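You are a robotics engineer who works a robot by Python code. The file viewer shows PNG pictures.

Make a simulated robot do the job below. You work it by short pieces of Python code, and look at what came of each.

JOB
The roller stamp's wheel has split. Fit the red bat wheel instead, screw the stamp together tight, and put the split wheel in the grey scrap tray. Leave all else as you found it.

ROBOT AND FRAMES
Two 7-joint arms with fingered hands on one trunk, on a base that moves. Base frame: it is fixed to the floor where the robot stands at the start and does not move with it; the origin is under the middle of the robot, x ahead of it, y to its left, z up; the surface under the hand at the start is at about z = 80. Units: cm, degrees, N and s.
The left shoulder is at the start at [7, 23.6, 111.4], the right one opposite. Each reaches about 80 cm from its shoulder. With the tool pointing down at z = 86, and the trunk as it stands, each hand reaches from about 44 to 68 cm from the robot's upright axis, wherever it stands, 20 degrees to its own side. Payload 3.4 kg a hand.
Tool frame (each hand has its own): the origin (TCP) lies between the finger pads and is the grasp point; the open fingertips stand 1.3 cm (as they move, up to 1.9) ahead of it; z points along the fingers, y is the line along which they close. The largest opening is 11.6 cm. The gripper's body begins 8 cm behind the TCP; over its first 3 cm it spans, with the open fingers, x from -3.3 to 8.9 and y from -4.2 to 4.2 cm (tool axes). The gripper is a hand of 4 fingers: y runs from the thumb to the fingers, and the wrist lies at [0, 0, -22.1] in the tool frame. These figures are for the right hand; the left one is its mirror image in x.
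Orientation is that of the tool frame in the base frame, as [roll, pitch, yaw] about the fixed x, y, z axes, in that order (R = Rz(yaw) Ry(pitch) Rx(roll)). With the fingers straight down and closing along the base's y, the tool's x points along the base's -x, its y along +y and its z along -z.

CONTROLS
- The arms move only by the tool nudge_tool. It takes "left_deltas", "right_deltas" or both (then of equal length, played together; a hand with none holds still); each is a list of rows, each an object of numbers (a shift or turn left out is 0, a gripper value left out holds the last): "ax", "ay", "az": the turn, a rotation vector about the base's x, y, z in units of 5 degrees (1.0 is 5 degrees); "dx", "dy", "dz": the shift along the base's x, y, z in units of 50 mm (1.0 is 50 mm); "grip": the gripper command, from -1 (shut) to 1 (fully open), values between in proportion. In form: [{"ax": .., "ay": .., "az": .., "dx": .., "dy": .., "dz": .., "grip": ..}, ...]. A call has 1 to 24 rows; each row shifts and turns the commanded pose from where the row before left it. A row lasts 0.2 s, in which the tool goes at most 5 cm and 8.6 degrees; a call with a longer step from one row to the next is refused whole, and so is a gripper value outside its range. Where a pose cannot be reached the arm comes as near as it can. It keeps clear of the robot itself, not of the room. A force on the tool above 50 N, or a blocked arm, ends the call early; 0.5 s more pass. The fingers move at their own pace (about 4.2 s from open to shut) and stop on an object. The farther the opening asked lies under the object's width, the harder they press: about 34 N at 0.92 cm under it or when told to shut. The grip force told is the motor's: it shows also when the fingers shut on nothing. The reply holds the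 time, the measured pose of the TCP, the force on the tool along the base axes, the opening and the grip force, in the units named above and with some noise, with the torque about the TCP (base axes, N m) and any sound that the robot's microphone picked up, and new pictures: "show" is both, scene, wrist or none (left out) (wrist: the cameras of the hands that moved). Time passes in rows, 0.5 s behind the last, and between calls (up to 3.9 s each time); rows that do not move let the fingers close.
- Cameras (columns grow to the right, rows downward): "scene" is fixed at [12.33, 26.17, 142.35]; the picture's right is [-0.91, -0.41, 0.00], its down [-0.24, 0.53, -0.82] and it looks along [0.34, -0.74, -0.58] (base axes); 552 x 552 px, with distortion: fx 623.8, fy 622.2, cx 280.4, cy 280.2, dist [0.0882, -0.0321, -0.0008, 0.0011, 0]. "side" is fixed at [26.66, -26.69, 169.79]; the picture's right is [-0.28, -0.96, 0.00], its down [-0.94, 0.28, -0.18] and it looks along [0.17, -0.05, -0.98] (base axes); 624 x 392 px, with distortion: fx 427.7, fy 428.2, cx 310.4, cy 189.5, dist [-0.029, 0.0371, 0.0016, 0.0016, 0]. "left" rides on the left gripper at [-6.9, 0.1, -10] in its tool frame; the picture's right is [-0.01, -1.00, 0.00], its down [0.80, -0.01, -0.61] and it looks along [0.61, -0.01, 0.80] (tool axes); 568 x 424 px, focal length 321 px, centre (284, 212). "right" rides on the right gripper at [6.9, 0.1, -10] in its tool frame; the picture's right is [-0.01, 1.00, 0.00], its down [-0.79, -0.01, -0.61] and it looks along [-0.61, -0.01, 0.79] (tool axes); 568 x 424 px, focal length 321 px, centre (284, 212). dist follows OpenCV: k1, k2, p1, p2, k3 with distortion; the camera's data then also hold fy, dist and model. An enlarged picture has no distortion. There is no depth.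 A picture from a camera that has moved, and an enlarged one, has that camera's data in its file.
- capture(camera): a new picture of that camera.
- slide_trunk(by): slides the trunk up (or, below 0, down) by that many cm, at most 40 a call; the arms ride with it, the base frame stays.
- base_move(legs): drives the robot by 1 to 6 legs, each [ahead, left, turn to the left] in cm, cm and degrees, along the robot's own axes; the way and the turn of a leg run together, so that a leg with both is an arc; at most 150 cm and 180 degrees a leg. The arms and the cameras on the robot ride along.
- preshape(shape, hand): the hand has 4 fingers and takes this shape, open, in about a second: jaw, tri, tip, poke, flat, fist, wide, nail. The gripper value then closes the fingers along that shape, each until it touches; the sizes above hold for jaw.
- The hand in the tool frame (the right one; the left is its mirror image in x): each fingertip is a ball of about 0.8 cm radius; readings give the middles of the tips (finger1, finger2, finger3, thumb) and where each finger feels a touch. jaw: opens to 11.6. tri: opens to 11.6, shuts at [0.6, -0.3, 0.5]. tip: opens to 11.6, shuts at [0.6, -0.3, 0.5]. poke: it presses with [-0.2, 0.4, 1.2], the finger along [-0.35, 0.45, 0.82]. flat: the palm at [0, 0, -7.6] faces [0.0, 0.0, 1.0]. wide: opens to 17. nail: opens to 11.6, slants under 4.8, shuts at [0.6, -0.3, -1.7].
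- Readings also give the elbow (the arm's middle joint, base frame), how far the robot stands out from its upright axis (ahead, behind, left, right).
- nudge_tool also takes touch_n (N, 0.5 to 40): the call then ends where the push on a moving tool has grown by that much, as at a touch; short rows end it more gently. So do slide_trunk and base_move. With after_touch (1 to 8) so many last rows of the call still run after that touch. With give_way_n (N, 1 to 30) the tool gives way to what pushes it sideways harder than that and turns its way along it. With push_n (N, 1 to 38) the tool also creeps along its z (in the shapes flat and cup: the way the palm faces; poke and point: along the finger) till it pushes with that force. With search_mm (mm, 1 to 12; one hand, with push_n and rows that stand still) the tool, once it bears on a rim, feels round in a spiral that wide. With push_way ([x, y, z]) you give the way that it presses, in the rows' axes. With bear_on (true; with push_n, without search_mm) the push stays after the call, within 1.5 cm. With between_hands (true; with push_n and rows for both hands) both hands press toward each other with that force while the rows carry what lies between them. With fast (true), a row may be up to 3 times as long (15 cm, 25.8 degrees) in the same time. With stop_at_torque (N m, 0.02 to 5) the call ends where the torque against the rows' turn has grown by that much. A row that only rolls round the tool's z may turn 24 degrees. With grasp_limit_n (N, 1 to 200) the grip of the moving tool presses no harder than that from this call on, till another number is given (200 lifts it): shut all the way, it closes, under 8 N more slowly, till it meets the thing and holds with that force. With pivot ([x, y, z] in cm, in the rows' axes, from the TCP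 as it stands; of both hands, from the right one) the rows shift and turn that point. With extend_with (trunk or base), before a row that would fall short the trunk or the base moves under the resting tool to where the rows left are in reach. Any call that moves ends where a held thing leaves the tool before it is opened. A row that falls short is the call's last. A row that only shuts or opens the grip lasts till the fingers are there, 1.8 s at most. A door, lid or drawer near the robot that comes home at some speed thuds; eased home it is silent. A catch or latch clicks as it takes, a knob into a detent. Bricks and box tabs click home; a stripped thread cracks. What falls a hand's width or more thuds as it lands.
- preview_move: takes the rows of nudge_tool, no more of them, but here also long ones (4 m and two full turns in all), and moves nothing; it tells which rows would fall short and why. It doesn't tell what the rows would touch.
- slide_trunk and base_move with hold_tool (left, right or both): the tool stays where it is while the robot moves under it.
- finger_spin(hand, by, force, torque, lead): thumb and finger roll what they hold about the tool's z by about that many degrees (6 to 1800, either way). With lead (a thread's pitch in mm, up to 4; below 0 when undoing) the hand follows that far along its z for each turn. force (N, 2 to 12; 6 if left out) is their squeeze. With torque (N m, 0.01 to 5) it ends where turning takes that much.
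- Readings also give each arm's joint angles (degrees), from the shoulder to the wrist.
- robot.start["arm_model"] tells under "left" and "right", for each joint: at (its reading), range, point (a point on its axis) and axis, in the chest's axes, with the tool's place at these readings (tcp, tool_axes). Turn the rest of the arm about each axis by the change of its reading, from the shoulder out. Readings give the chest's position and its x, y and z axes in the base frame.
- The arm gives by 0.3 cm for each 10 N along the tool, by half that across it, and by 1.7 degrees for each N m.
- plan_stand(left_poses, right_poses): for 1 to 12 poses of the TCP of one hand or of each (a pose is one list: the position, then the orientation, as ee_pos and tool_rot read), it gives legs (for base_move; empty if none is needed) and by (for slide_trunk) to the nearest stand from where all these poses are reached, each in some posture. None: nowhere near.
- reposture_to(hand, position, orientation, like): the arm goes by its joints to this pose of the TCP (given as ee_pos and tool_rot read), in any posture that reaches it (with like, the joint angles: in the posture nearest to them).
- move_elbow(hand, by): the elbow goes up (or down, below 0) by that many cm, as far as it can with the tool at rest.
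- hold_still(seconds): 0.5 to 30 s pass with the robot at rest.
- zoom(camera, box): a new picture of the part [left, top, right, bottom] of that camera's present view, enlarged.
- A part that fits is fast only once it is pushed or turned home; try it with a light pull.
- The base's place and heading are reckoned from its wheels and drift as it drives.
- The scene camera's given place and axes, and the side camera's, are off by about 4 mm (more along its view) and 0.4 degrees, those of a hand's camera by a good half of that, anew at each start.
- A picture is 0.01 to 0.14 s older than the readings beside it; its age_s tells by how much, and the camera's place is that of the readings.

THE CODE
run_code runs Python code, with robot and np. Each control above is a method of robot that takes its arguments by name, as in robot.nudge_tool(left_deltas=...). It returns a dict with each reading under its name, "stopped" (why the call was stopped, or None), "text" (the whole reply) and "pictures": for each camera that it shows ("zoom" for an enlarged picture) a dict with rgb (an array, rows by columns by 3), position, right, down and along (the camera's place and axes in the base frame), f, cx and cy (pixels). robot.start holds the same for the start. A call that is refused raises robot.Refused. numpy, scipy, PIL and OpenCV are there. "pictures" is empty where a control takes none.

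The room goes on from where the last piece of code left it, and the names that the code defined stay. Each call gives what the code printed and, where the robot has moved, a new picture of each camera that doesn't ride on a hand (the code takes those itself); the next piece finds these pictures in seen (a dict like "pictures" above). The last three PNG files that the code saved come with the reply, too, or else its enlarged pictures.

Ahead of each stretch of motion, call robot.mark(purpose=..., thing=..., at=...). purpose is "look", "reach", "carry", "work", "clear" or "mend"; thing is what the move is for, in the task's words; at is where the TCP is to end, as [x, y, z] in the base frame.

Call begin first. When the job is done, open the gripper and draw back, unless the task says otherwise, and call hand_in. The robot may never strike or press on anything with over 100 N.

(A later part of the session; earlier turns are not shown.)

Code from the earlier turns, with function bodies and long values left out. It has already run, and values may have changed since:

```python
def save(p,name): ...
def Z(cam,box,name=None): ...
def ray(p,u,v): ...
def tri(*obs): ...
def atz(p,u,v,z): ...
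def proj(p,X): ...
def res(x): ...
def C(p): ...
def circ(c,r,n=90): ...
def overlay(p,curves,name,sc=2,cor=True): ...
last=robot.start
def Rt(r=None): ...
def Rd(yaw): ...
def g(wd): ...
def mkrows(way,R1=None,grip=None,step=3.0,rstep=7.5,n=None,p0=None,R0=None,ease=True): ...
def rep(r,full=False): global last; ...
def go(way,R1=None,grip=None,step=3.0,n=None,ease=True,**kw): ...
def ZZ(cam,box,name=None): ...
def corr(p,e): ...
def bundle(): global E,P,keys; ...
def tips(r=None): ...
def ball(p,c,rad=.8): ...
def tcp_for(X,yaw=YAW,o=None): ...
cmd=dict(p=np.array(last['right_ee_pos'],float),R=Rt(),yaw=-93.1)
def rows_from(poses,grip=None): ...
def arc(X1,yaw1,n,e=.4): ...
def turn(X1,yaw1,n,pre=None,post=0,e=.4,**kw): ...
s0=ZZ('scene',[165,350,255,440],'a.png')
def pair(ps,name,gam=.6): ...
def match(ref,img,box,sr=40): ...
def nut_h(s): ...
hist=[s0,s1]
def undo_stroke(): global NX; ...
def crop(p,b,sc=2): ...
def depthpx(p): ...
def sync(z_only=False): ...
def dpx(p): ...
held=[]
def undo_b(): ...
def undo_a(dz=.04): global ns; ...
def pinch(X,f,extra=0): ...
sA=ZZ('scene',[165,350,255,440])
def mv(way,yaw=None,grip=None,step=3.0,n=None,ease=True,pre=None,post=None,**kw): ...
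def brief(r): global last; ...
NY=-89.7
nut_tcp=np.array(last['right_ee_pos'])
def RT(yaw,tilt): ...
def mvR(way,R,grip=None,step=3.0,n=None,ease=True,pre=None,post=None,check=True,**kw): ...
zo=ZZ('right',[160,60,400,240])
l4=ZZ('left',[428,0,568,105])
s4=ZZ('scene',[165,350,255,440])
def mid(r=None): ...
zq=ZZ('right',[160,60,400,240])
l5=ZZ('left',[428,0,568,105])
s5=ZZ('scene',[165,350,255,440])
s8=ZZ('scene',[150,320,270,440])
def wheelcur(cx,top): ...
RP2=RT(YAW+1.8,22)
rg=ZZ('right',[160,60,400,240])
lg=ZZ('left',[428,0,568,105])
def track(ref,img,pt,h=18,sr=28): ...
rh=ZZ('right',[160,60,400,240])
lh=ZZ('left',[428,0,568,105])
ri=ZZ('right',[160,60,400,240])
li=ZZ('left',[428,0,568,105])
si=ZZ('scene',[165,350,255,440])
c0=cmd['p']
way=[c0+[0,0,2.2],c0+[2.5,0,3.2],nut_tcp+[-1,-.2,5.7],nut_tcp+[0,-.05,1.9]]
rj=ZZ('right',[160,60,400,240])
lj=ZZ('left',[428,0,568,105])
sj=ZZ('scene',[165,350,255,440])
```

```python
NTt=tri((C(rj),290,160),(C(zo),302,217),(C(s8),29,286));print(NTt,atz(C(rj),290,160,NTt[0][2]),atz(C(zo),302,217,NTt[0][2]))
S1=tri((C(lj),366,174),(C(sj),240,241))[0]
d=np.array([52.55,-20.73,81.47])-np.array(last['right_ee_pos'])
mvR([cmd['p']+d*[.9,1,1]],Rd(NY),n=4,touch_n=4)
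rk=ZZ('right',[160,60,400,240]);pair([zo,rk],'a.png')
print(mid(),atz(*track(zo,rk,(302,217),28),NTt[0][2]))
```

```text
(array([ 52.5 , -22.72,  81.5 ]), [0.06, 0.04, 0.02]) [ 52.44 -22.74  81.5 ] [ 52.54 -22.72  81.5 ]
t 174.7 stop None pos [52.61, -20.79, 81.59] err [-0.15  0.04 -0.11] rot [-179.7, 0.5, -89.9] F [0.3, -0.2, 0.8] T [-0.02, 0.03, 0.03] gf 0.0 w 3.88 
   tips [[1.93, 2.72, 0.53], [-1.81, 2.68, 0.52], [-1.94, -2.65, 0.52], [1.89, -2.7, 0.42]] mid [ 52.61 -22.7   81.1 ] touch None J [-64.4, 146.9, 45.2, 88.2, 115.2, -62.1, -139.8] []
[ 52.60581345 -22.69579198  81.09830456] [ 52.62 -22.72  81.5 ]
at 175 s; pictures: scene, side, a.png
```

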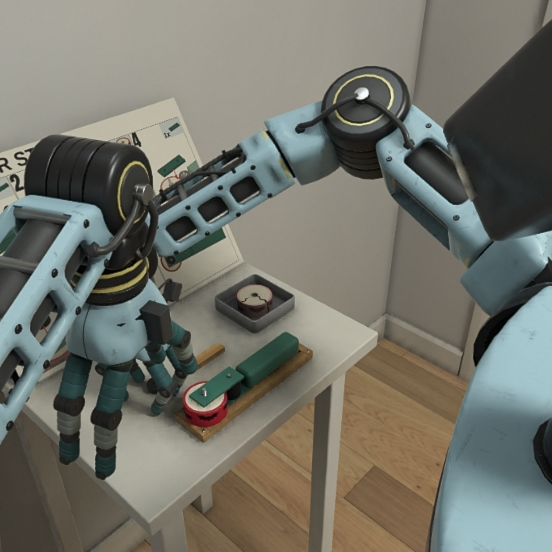

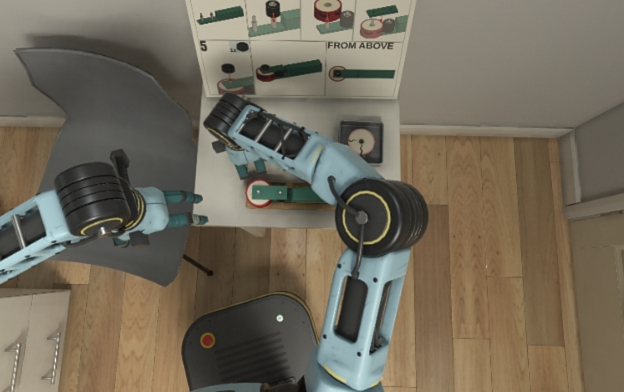

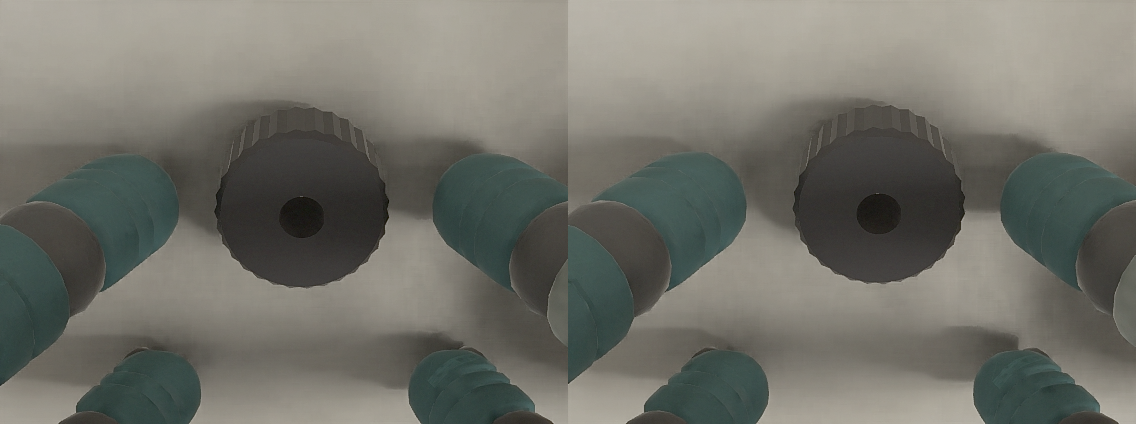

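```python
r=brief(robot.nudge_tool(right_deltas=[dict(grip=-1),{}],grasp_limit_n=8))
assert r['right_touch'][0] and r['right_touch'][3]
rl=ZZ('right',[160,60,400,240])
PIN=np.array([1.92,-0.06,0.45])
ts=tcp_for([S1[0]+.04,S1[1],87.15],-54)
robot.mark(purpose='carry',thing="thumb nut onto the stud",at=(ts-[0,0,1.1]).round(1).tolist())
cmd['p']=np.array(last['right_ee_pos'])+[0,0,0];c0=cmd['p']
mvR([c0+[-.1,-.1,3],c0+[-1.8,0,6.4],ts+[2.2,-.3,1.2],ts],Rd(-54),step=2.0);cmd['yaw']=-54
rm=ZZ('right',[160,60,400,240]);lm=ZZ('left',[428,0,568,105]);sm=ZZ('scene',[165,350,255,440])
def nutcur(top): return [circ([*S1[:2],top],1.25,60),circ([*S1[:2],top],.32,20),circ([*S1[:2],top-1.0],1.25,40),circ([*S1[:2],84.55],.3,12)]
cur=nutcur(last['right_ee_pos'][2]-.09)
overlay(rm,cur,'a.png');overlay(lm,cur,'b.png');overlay(sm,cur,'c.png')
```

```text
t 176.9 stop None pos [52.59, -20.79, 81.57] err [-0.17  0.04 -0.13] rot [-179.7, 0.5, -89.9] F [-0.05, 0.04, 0.06] T [-0.01, 0.02, -0.02] gf 8.6 w 1.6 
   tips [[1.92, 1.68, 0.37], [-1.93, 0.65, 0.38], [-1.89, -0.65, 0.43], [1.9, -2.02, 0.4]] mid [ 52.77 -22.7   81.17] touch [[1.93, 1.12, 0.4], None, None, [1.91, -1.42, 0.46]] J [-64.4, 146.9, 45.2, 88.2, 115.1, -62.0, -139.8] []
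t 179.4 stop None pos [42.63, -19.43, 87.65] err [ 0.11 -0.11  0.05] rot [-179.4, 0.1, -54.0] F [1.0, 0.0, 0.1] T [-0.03, 0.02, 0.02] gf 8.0 w 1.6 
   tips [[1.92, 1.68, 0.37], [-1.93, 0.65, 0.38], [-1.89, -0.65, 0.43], [1.9, -2.02, 0.4]] mid [ 43.89 -20.87  87.26] touch [[1.9, 1.11, 0.43], None, None, [1.92, -1.41, 0.46]] J [-50.3, 133.8, 47.8, 116.2, 109.7, -68.7, -159.5] []
at 179 s; pictures: scene, side, a.png, b.png, c.png
```

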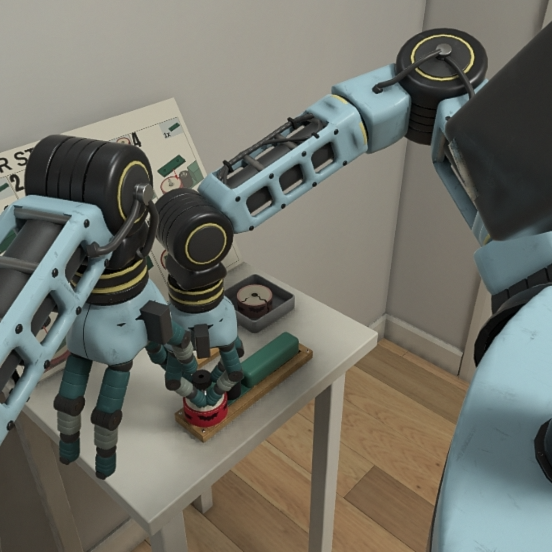

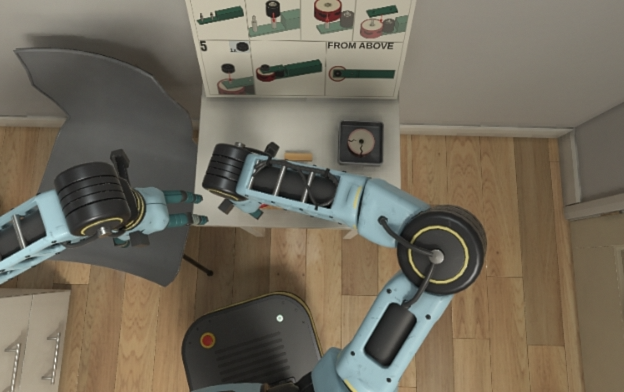

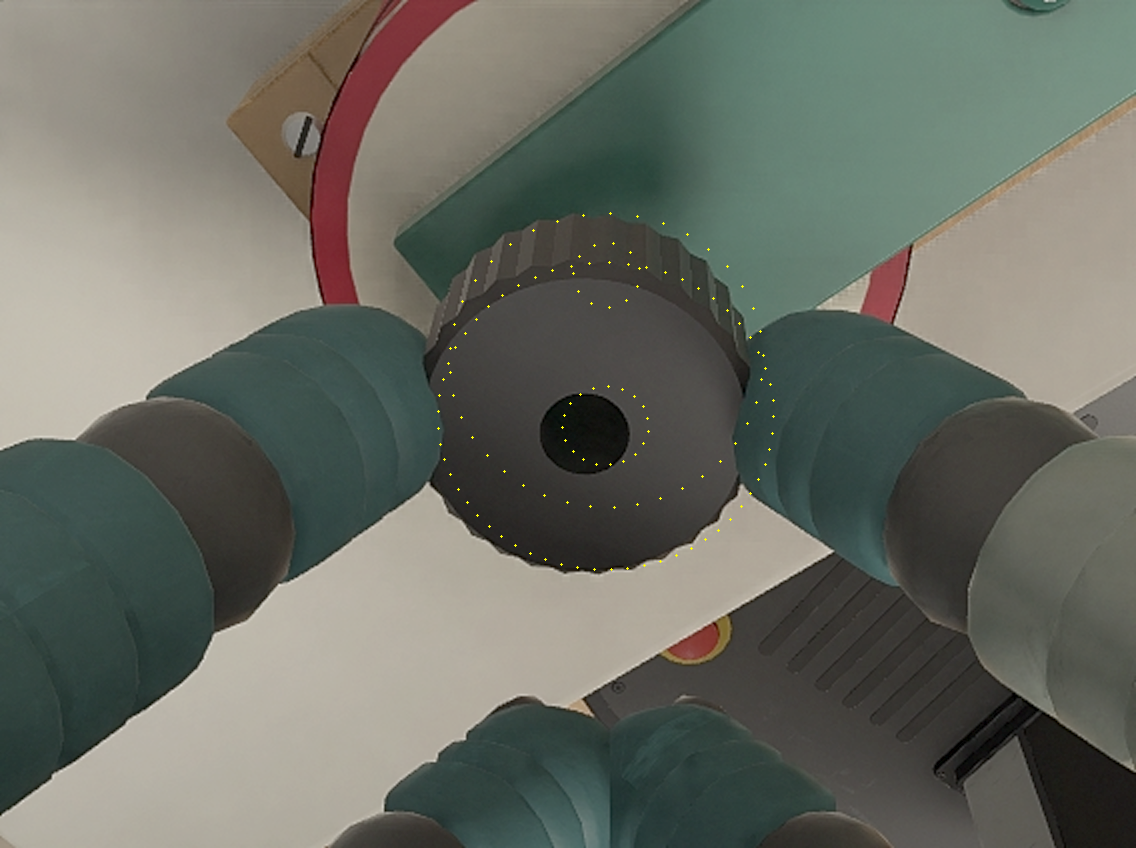

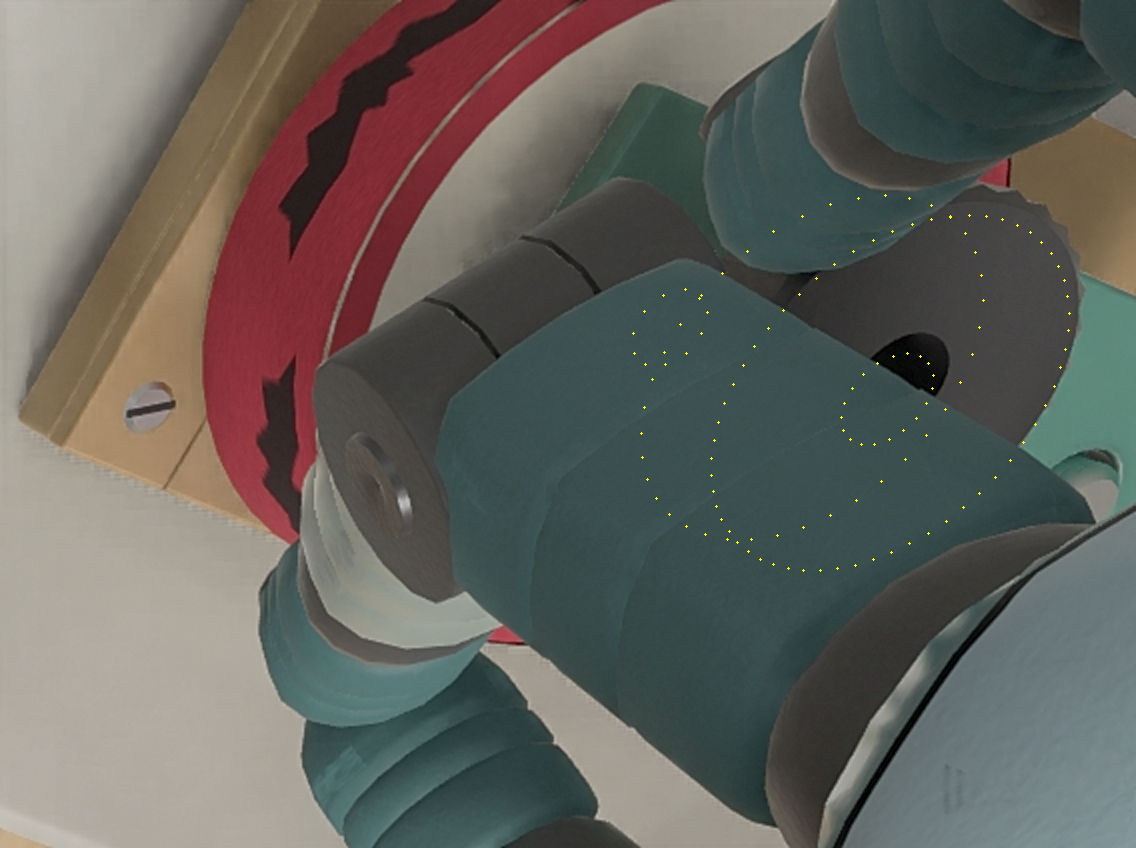

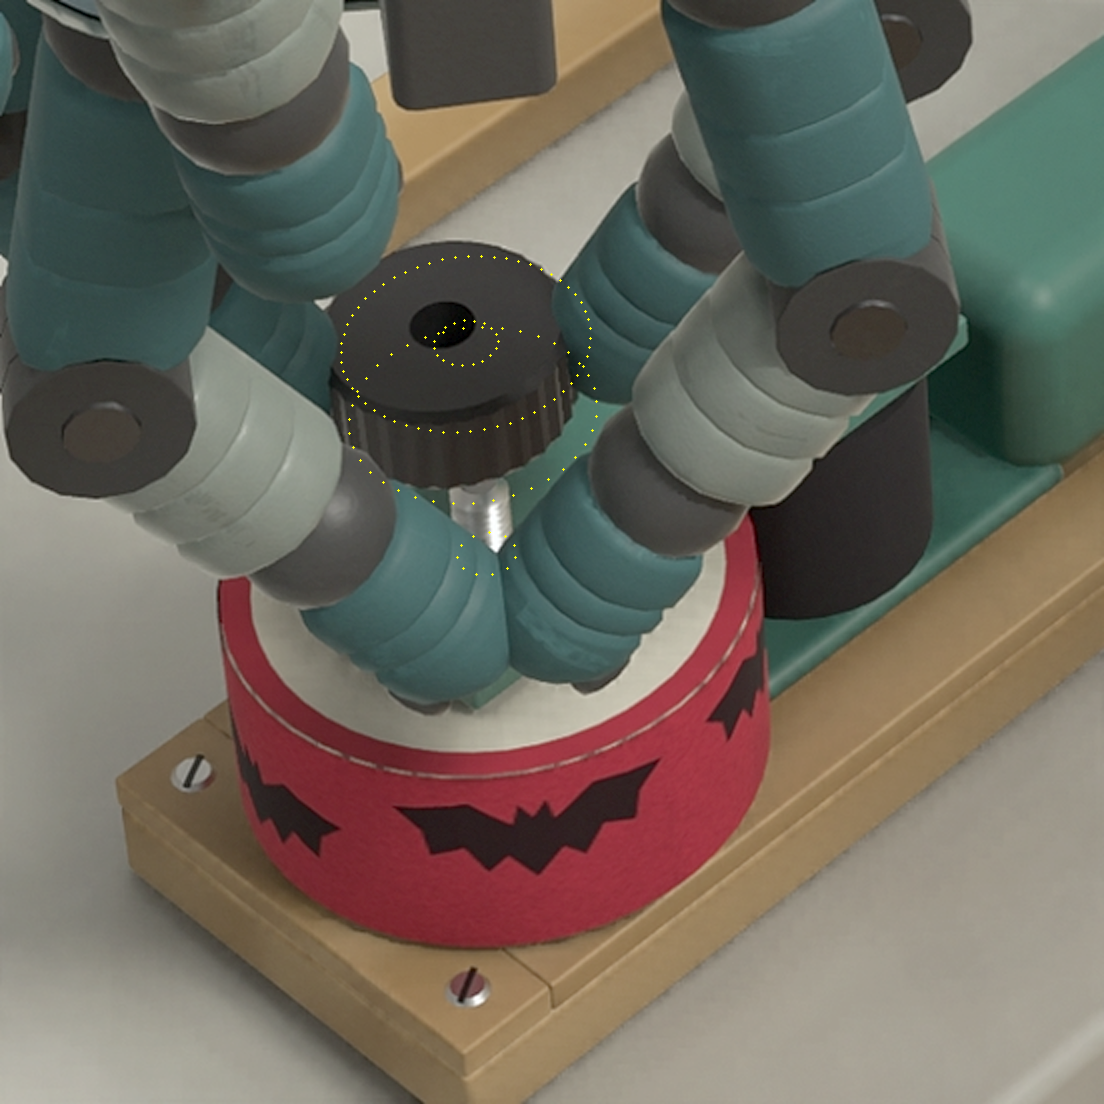

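```python
Nn=tri((C(sm),221,162),(C(rm),292.5,217),(C(lm),451,190));print(Nn,tri((C(sm),221,162),(C(lm),451,190)),S1)
d=S1-Nn[0];d[2]=-.45
mvR([cmd['p']+d*[.85,.85,1]],Rd(-54),n=3)
rn=ZZ('right',[160,60,400,240]);ln=ZZ('left',[428,0,568,105]);sn=ZZ('scene',[165,350,255,440])
Nn2=tri(track(sm,sn,(221,162),22,30),(C(rn),292.5,217));print(Nn2)
cur=nutcur(Nn2[0][2]);overlay(rn,cur,'a.png');overlay(ln,cur,'b.png');overlay(sn,cur,'c.png')
```

```text
(array([ 43.83, -20.77,  87.78]), [0.04, 0.04, 0.03]) (array([ 43.84, -20.71,  87.84]), [0.01, 0.01]) [ 43.66 -20.84  85.55]
t 180.2 stop None pos [42.41, -19.52, 87.3] err [ 0.03 -0.14  0.15] rot [-179.6, 0.3, -54.0] F [-0.1, 0.0, -0.8] T [-0.01, 0.01, -0.01] gf 7.7 w 1.6 
   tips [[1.92, 1.68, 0.37], [-1.93, 0.65, 0.38], [-1.89, -0.65, 0.43], [1.9, -2.02, 0.4]] mid [ 43.67 -20.96  86.91] touch [[1.94, 1.1, 0.47], None, None, [1.9, -1.42, 0.39]] J [-50.5, 133.7, 47.5, 116.7, 109.3, -68.3, -159.3] []
(array([ 43.61, -20.89,  87.31]), [0.1, 0.1])
at 180 s; pictures: scene, side, a.png, b.png, c.png
```

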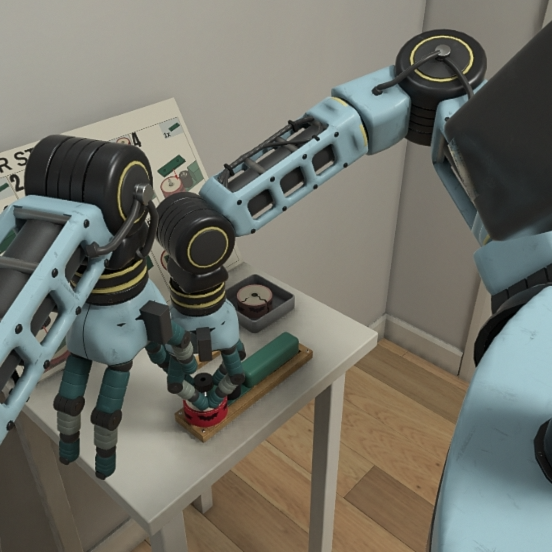

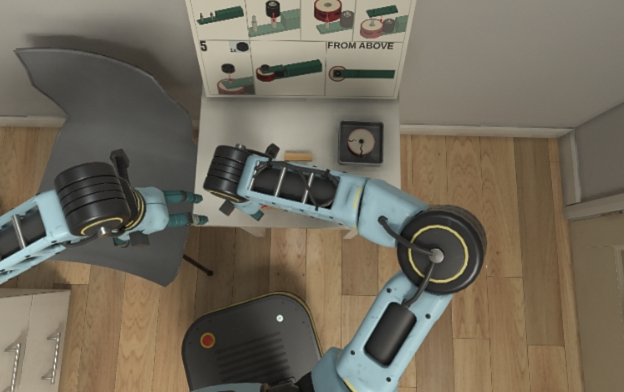

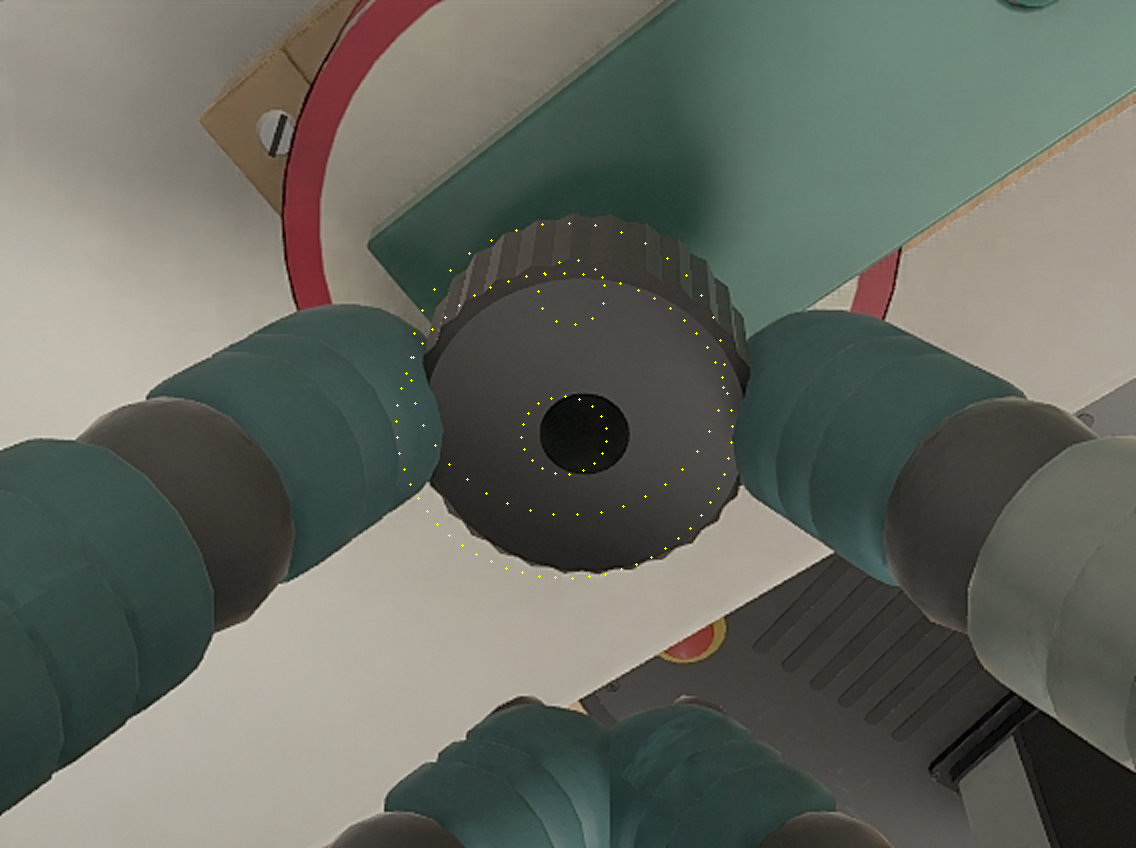

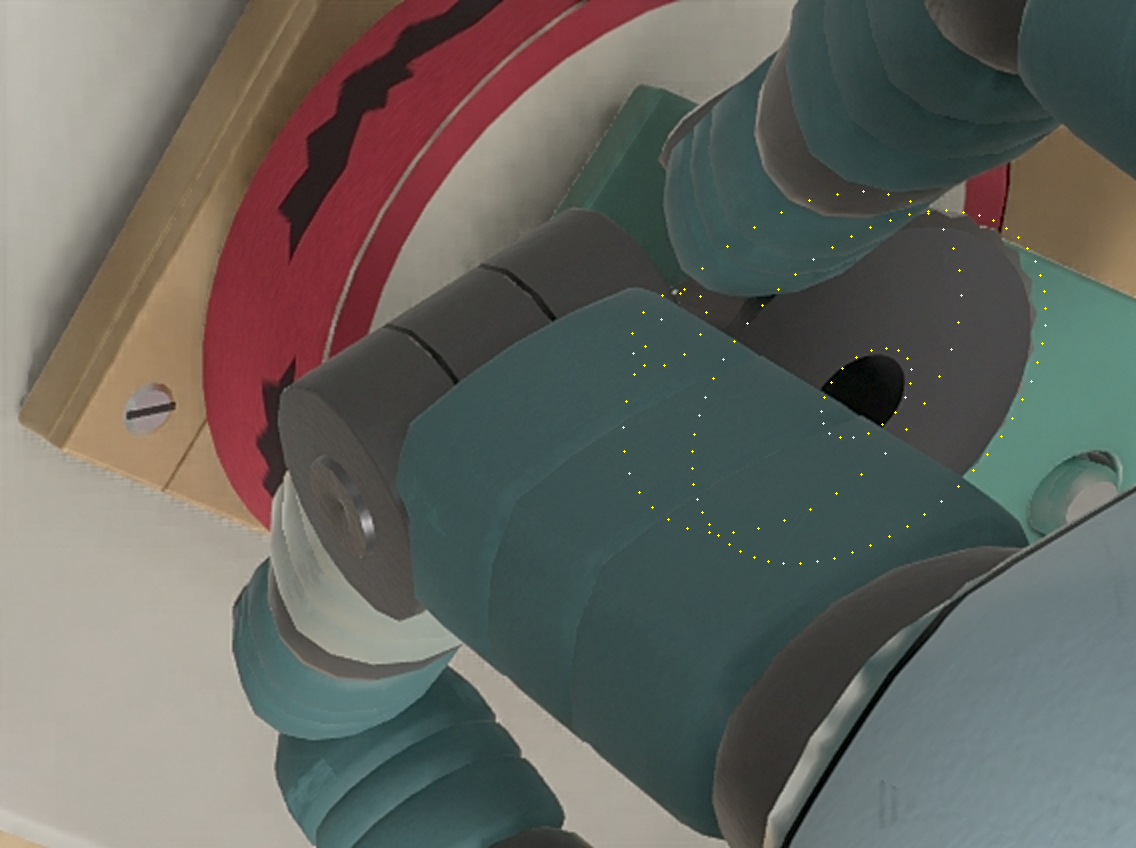

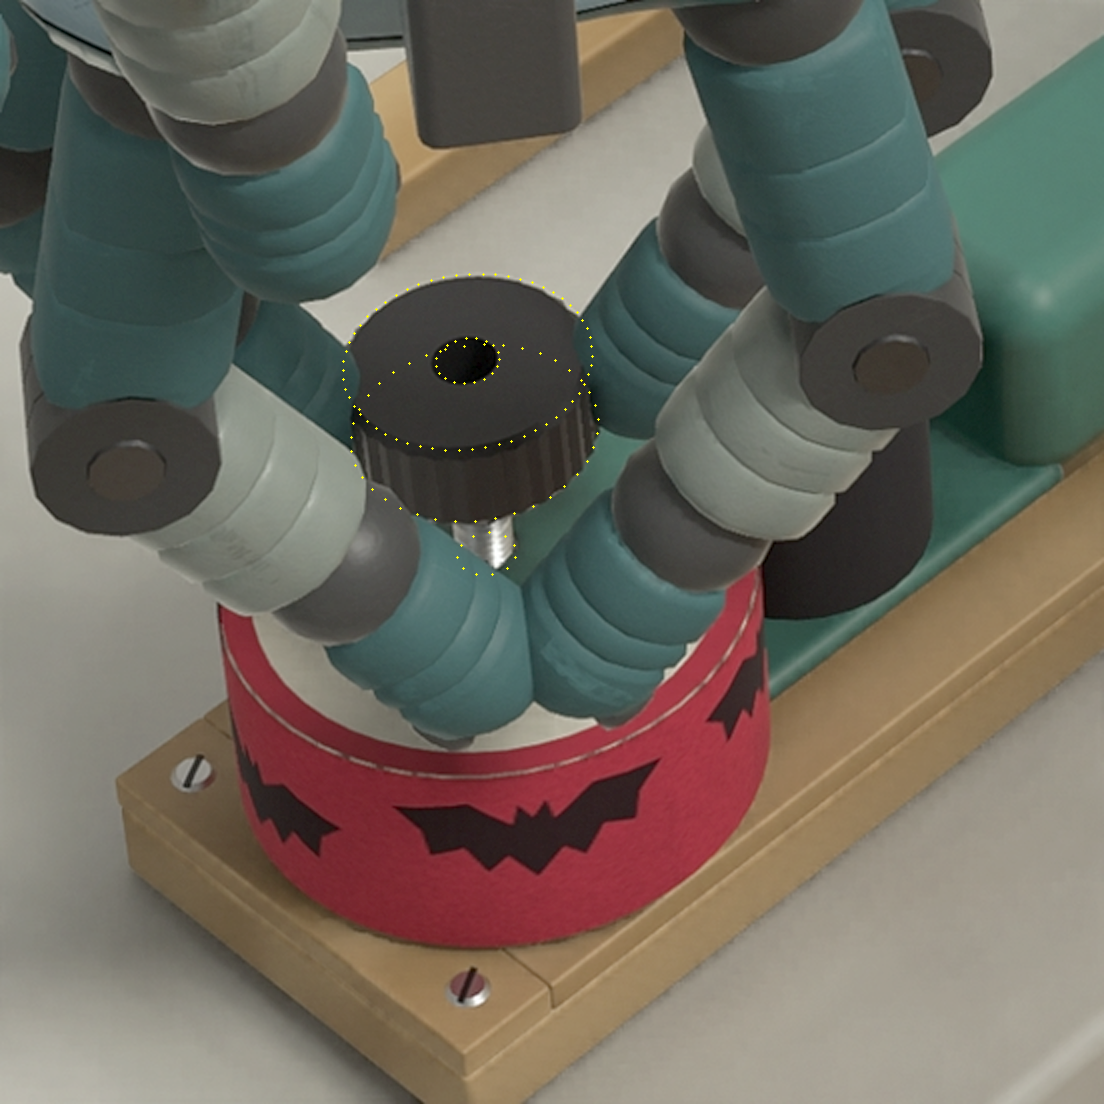

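```python
mvR([cmd['p']+[.02,0,-1.35]],Rd(-54),n=8,ease=False,touch_n=3)
ro=ZZ('right',[240,110,330,178]);so=ZZ('scene',[165,350,255,440]);lo=ZZ('left',[428,0,568,105])
print(dpx(ro),match(s0,so,(212,203,262,241)))
pair([held[-2],held[-1],ro],'a.png');pair([sA,so],'b.png')
```

```text
t 182.3 stop stopped in row 8 (right hand): the force on the tool changed by as much as was asked; the commanded pose now lies on the row's line, as far along as the tool got pos [42.48, -19.47, 86.34] err [ 0.08 -0.09  0.54] rot [-179.6, 0.2, -54.0] F [-0.7, -0.6, 0.4] T [0.01, 0.01, -0.01] gf 8.2 w 1.65 
   tips [[1.92, 1.68, 0.37], [-1.93, 0.65, 0.38], [-1.89, -0.65, 0.43], [1.91, -1.91, 0.31]] mid [ 43.7  -20.95  85.99] touch [[1.89, 1.12, 0.42], None, None, [1.86, -1.41, 0.41]] J [-51.7, 134.1, 46.8, 116.4, 108.3, -67.0, -159.0] ["stopped in row 8 (right hand): the force on the tool changed by as much as was asked; the commanded pose now lies on the row's line, as far along as the tool got"]
(149, 109, 88, 280) (array([ -2.37692931, -11.32656088]), 0.9604719877243042)
at 182 s; pictures: scene, side, a.png, b.png
```

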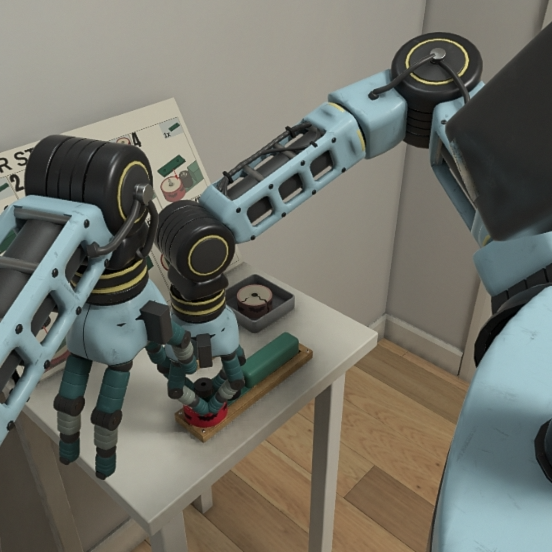

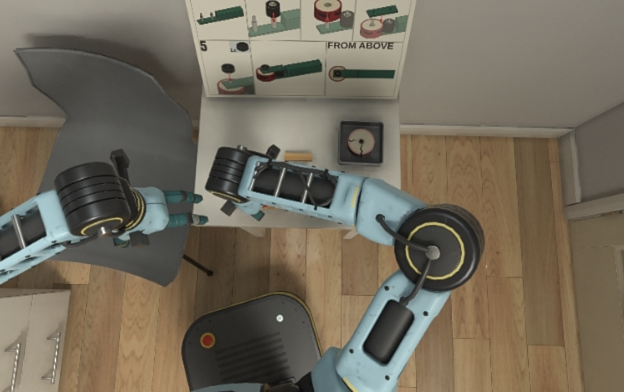

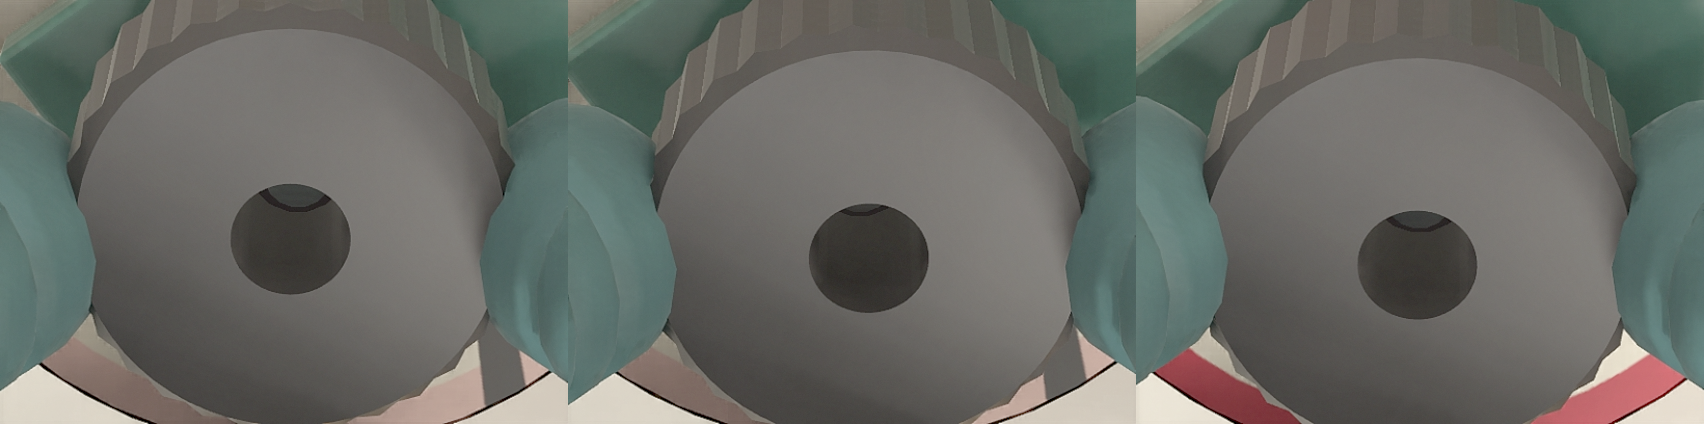

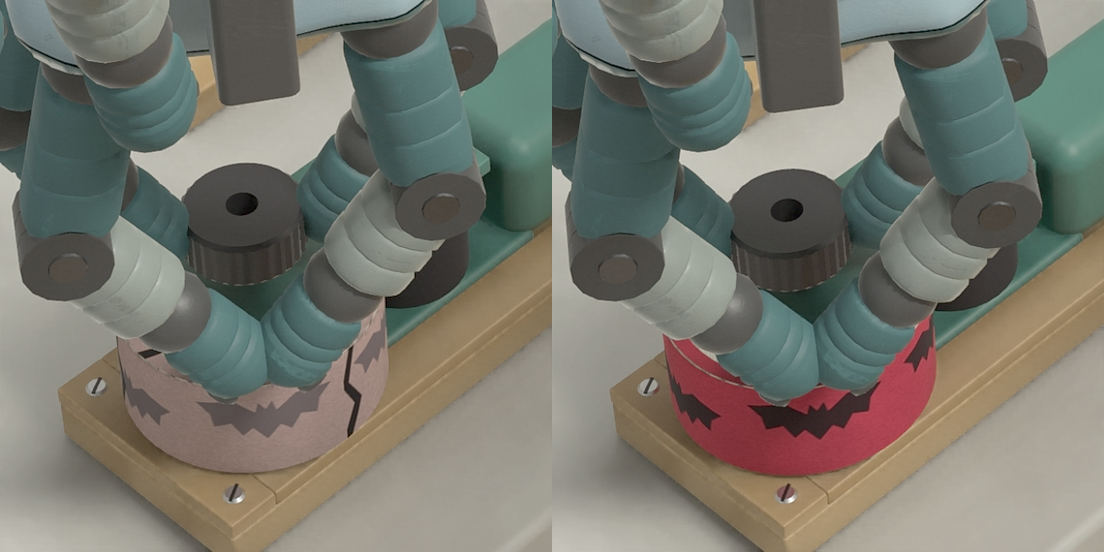

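```python
PIN=np.array([1.91,-0.10,0.45])
X=cmd['p']+cmd['R'].apply(PIN);print(X)
robot.mark(purpose='work',thing="screw the stamp's thumb nut tight",at=tcp_for(X,-232).round(1).tolist())
ps=arc(X+[0,0,-.16],-232,24,.2)
ps=[(q+np.array([.07,.05,0])*(k+1)/24,S) for k,(q,S) in enumerate(ps)]
rows=rows_from(ps);pv=robot.preview_move(right_deltas=rows)['text'];print(pv);assert pv.startswith('every')
r=robot.nudge_tool(right_deltas=rows);cmd.update(p=ps[-1][0],R=ps[-1][1],yaw=-232);brief(r)
rp=ZZ('right',[240,110,330,178]);sp=ZZ('scene',[165,350,255,440])
print(dpx(rp),nut_h(sp));pair([ro,rp],'a.png');pair([hist[-1],sp],'b.png')
```

```text
[ 43.68357153 -20.95644393  85.89      ]
every row is in reach
right fingertips at the last pose, as now bent (base frame): [[45.1, -19.8, 85.6], [46.6, -23.4, 85.7], [45.7, -24.2, 85.7], [42.3, -22.0, 85.6]]
t 187.6 stop None pos [45.06, -22.23, 86.29] err [0.05 0.12 0.11] rot [-179.5, 0.4, 127.9] F [-0.2, 1.7, 3.6] T [0.02, 0.1, -0.01] gf 7.9 w 1.51 
   tips [[1.92, 1.68, 0.37], [-1.93, 0.65, 0.38], [-1.89, -0.65, 0.43], [1.93, -1.99, 0.34]] mid [ 43.75 -20.81  85.92] touch [[1.89, 1.17, 0.36], None, None, [1.9, -1.45, 0.42]] J [-45.9, 139.2, 36.2, 110.0, 115.7, -62.3, 9.2] []
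(149, 108, 85, 274) {'rise_mm': np.float64(3.34), 'nut': array([ -1.6, -10.3]), 'plate': array([0. , 1.5]), 'q': (0.99, 0.97)}
at 188 s; pictures: scene, side, a.png, b.png
```

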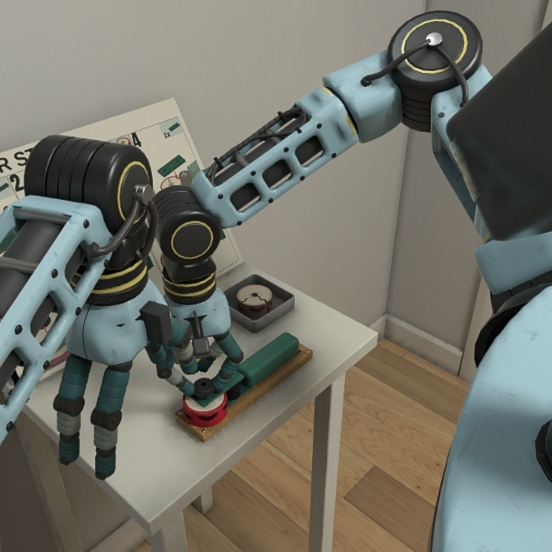

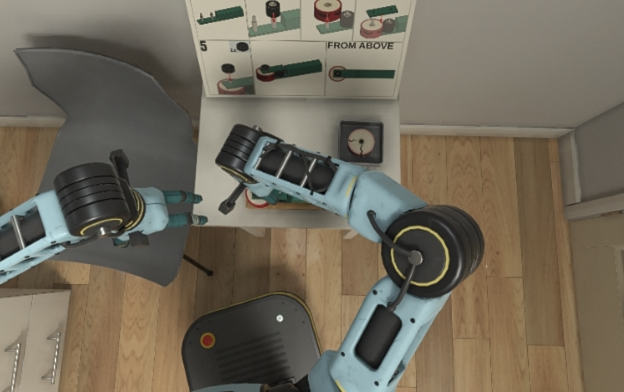

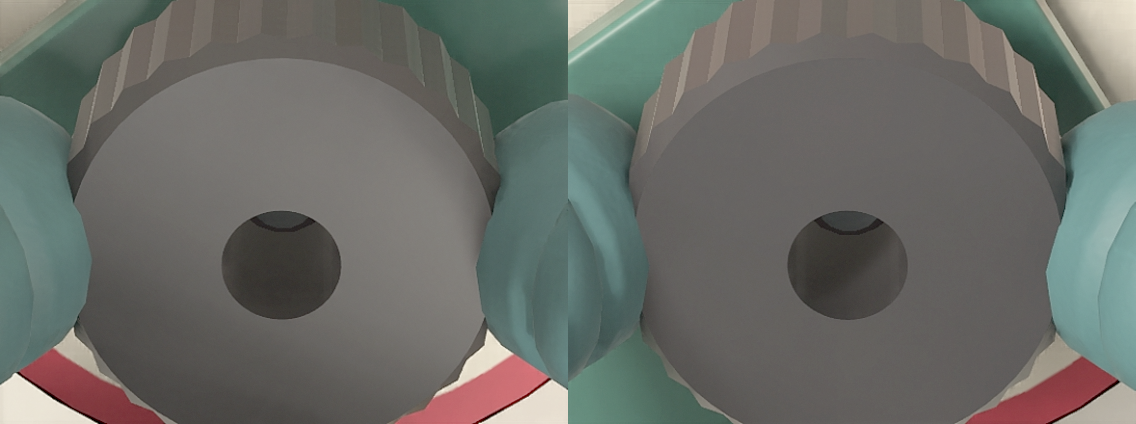

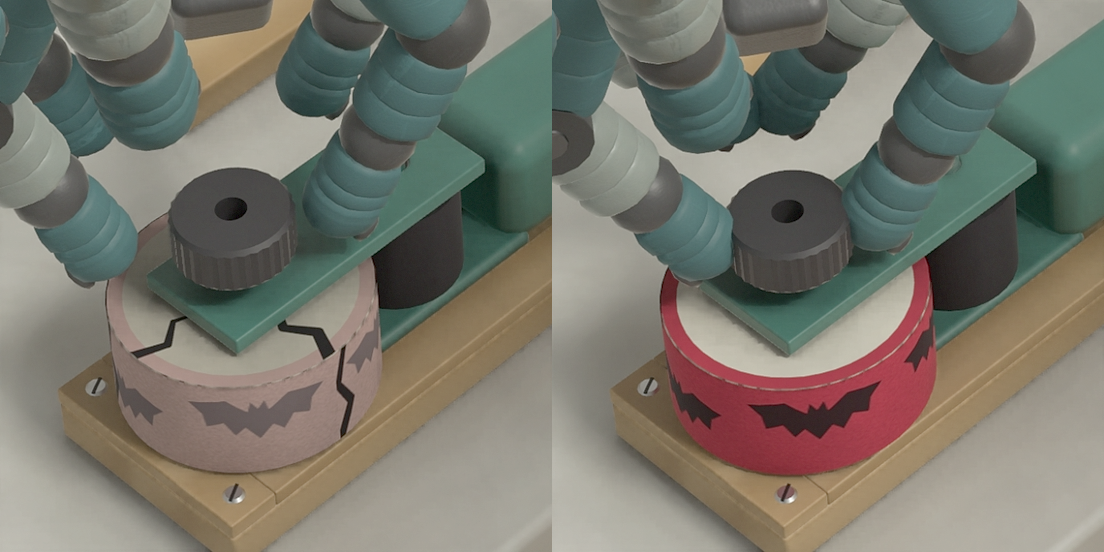

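```python
rise=3.34;log=[]
def windback(yaw=-52):
    e=np.array(last['right_ee_pos'])-cmd['p']
    return turn([43.76,-20.89,85.6+rise/10],yaw,12,pre=g(3.4),fast=True)
def recentre(f):
    # take up half of the measured tracking error while the fingers close
    e=np.array(last['right_ee_pos'])-cmd['p'];e=np.where(abs(e)>.12,e*.6,0);d=-e/5
    return brief(robot.nudge_tool(right_deltas=([dict(dx=float(d[0]),dy=float(d[1]),dz=float(d[2]))] if e.any() else [])+[dict(grip=-1)],grasp_limit_n=f))
def look():
    global rise
    a=ZZ('right',[240,110,330,178]);b=ZZ('scene',[165,350,255,440]);log.append((a,b));h=nut_h(b);rise=h['rise_mm'];print('>>>',dpx(a),h)
for i in range(4):
    old=rise
    if windback()['stopped']: break
    recentre(8)
    X=cmd['p']+cmd['R'].apply(PIN)
    r=turn(X+[0,0,-.08],-232,15,fast=True);look()
    if r['stopped'] or np.linalg.norm(r['right_contact_force'])>10 or old-rise<.2: break
pair([log[0][0],log[-1][0]],'a.png');pair([log[0][1],log[-1][1]],'b.png')
```

```text
t 192.3 stop None pos [42.56, -19.46, 86.38] err [ 0.05 -0.01 -0.  ] rot [-179.7, 0.3, -51.8] F [0.5, -0.8, 0.2] T [0.0, 0.0, 0.01] gf 0.0 w 3.44 
   tips [[1.98, 2.48, 0.45], [-1.95, 2.58, 0.48], [-1.96, -2.56, 0.49], [1.88, -2.56, 0.47]] mid [ 43.79 -20.95  85.91] touch None J [-55.0, 132.3, 50.8, 116.2, 106.3, -69.6, -160.6] []
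t 194.2 stop None pos [42.49, -19.35, 86.3] err [-0.02  0.1  -0.08] rot [-179.7, 0.3, -51.9] F [-0.04, -0.08, 0.05] T [0.03, 0.0, -0.01] gf 7.6 w 1.42 
   tips [[1.93, 1.85, 0.4], [-1.94, 0.63, 0.35], [-1.89, -0.67, 0.5], [1.91, -1.8, 0.33]] mid [ 43.66 -20.87  85.92] touch [[1.88, 1.23, 0.35], None, None, [1.88, -1.15, 0.38]] J [-55.1, 132.3, 50.7, 116.2, 106.3, -69.5, -160.4] []
t 197.8 stop None pos [44.86, -22.24, 86.22] err [-0.15  0.09 -0.08] rot [-179.4, 0.4, 128.0] F [-0.3, -0.8, 0.7] T [-0.03, 0.04, 0.03] gf 8.5 w 1.52 
   tips [[1.93, 1.85, 0.4], [-1.94, 0.63, 0.35], [-1.89, -0.67, 0.5], [1.91, -1.8, 0.33]] mid [ 43.7  -20.72  85.84] touch [[1.81, 1.21, 0.39], None, None, [1.91, -1.3, 0.36]] J [-47.1, 138.0, 37.8, 110.2, 114.3, -63.6, 9.7] []
>>> (146, 110, 82, 298) {'rise_mm': np.float64(2.82), 'nut': array([-1.3, -7.9]), 'plate': array([-0.1,  2.1]), 'q': (1.0, 0.97)}
t 201.6 stop None pos [42.46, -19.35, 86.11] err [-0.05  0.1  -0.22] rot [-179.4, 0.4, -52.1] F [0.3, 0.5, -0.8] T [0.02, -0.01, 0.01] gf 0.0 w 3.52 
   tips [[1.93, 2.52, 0.34], [-1.86, 2.5, 0.43], [-1.93, -2.49, 0.37], [1.94, -2.52, 0.43]] mid [ 43.65 -20.87  85.71] touch None J [-55.9, 131.8, 51.6, 116.4, 105.7, -69.8, -160.1] []
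t 204.4 stop None pos [42.47, -19.4, 86.16] err [-0.04  0.05 -0.17] rot [-179.5, 0.6, -52.2] F [0.9, 0.3, 0.2] T [0.0, 0.01, 0.02] gf 7.9 w 1.51 
   tips [[1.97, 1.72, 0.36], [-1.91, 0.58, 0.42], [-1.89, -0.54, 0.36], [1.91, -1.9, 0.4]] mid [ 43.73 -20.87  85.76] touch [[1.79, 1.22, 0.39], None, None, [1.92, -1.36, 0.38]] J [-55.8, 131.7, 51.5, 116.4, 105.7, -69.9, -160.0] []
t 208.0 stop None pos [44.96, -22.39, 86.19] err [-0.05 -0.06 -0.06] rot [-179.7, 0.2, 128.1] F [1.1, -2.7, -0.2] T [0.01, -0.03, 0.05] gf 7.8 w 1.54 
   tips [[1.97, 1.72, 0.36], [-1.91, 0.58, 0.42], [-1.89, -0.54, 0.36], [1.91, -1.9, 0.4]] mid [ 43.69 -20.92  85.8 ] touch [[1.85, 1.13, 0.37], None, None, [1.97, -1.38, 0.35]] J [-47.2, 137.8, 38.1, 110.2, 114.2, -63.4, 9.7] []
>>> (147, 108, 76, 280) {'rise_mm': np.float64(2.26), 'nut': array([-2., -7.]), 'plate': array([-1.6,  1. ]), 'q': (1.0, 0.97)}
t 211.8 stop None pos [42.34, -19.41, 86.24] err [-0.17  0.04 -0.04] rot [-179.6, 0.4, -51.7] F [1.0, 0.2, 0.8] T [0.0, -0.01, 0.04] gf 0.1 w 3.54 
   tips [[1.92, 2.53, 0.42], [-1.98, 2.53, 0.37], [-1.85, -2.46, 0.39], [1.85, -2.54, 0.45]] mid [ 43.51 -20.88  85.79] touch None J [-55.8, 131.8, 51.6, 116.4, 105.7, -70.1, -160.4] []
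t 214.5 stop None pos [42.57, -19.53, 86.13] err [ 0.06 -0.08 -0.15] rot [-179.8, 0.5, -51.8] F [-0.3, 0.8, -0.7] T [0.0, 0.02, 0.02] gf 7.7 w 1.43 
   tips [[1.93, 1.78, 0.39], [-1.94, 0.58, 0.44], [-1.83, -0.62, 0.34], [1.92, -1.76, 0.38]] mid [ 43.75 -21.05  85.73] touch [[1.75, 1.21, 0.38], None, None, [1.96, -1.26, 0.37]] J [-56.0, 131.7, 51.5, 116.2, 105.6, -70.0, -160.5] []
t 218.1 stop None pos [45.11, -22.34, 86.15] err [ 0.1  -0.01 -0.05] rot [-179.9, 0.2, 128.2] F [-1.3, 0.5, -0.3] T [0.02, 0.0, 0.02] gf 8.1 w 1.45 
   tips [[1.93, 1.78, 0.39], [-1.94, 0.58, 0.44], [-1.83, -0.62, 0.34], [1.87, -1.96, 0.4]] mid [ 43.86 -20.9   85.75] touch [[1.79, 1.14, 0.41], None, None, [1.9, -1.29, 0.4]] J [-47.0, 137.8, 37.7, 110.1, 114.3, -63.1, 9.5] []
>>> (161, 80, 76, 298) {'rise_mm': np.float64(1.81), 'nut': array([ -8. , -10.9]), 'plate': array([-6. , -4.5]), 'q': (1.0, 0.97)}
t 221.9 stop None pos [42.58, -19.52, 86.1] err [ 0.07 -0.07 -0.13] rot [-179.6, 0.5, -51.7] F [-0.3, -0.2, 0.4] T [-0.05, -0.02, 0.0] gf 0.1 w 3.41 
   tips [[1.91, 2.51, 0.48], [-1.89, 2.54, 0.48], [-1.93, -2.49, 0.46], [1.91, -2.48, 0.51]] mid [ 43.75 -21.02  85.59] touch None J [-56.0, 132.0, 51.5, 116.0, 105.7, -70.0, -160.6] []
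t 224.4 stop None pos [42.59, -19.54, 86.07] err [ 0.08 -0.09 -0.16] rot [-179.7, 0.5, -51.8] F [-0.6, -0.3, -0.5] T [0.0, 0.0, 0.01] gf 7.8 w 1.38 
   tips [[1.89, 1.82, 0.44], [-1.92, 0.72, 0.53], [-1.91, -0.38, 0.42], [1.99, -1.76, 0.32]] mid [ 43.77 -21.08  85.67] touch [[1.84, 1.22, 0.37], None, None, [1.89, -1.13, 0.46]] J [-56.0, 132.0, 51.5, 116.0, 105.7, -69.9, -160.5] []
t 228.0 stop None pos [45.0, -22.39, 86.2] err [-0.01 -0.06  0.05] rot [-179.7, 0.2, 128.3] F [-1.0, -0.8, 1.6] T [0.02, 0.03, 0.05] gf 8.1 w 1.28 
   tips [[1.94, 1.74, 0.41], [-1.92, 0.72, 0.53], [-1.91, -0.38, 0.42], [1.89, -1.9, 0.43]] mid [ 43.75 -20.94  85.77] touch [[1.75, 1.16, 0.36], None, None, [1.9, -1.28, 0.41]] J [-48.1, 137.1, 39.1, 110.0, 113.3, -64.1, 9.7] []
>>> (144, 73, 69, 292) {'rise_mm': np.float64(1.38), 'nut': array([-4.2, -5.7]), 'plate': array([-4. , -0.8]), 'q': (0.99, 0.98)}
at 228 s; pictures: scene, side, a.png, b.png
```

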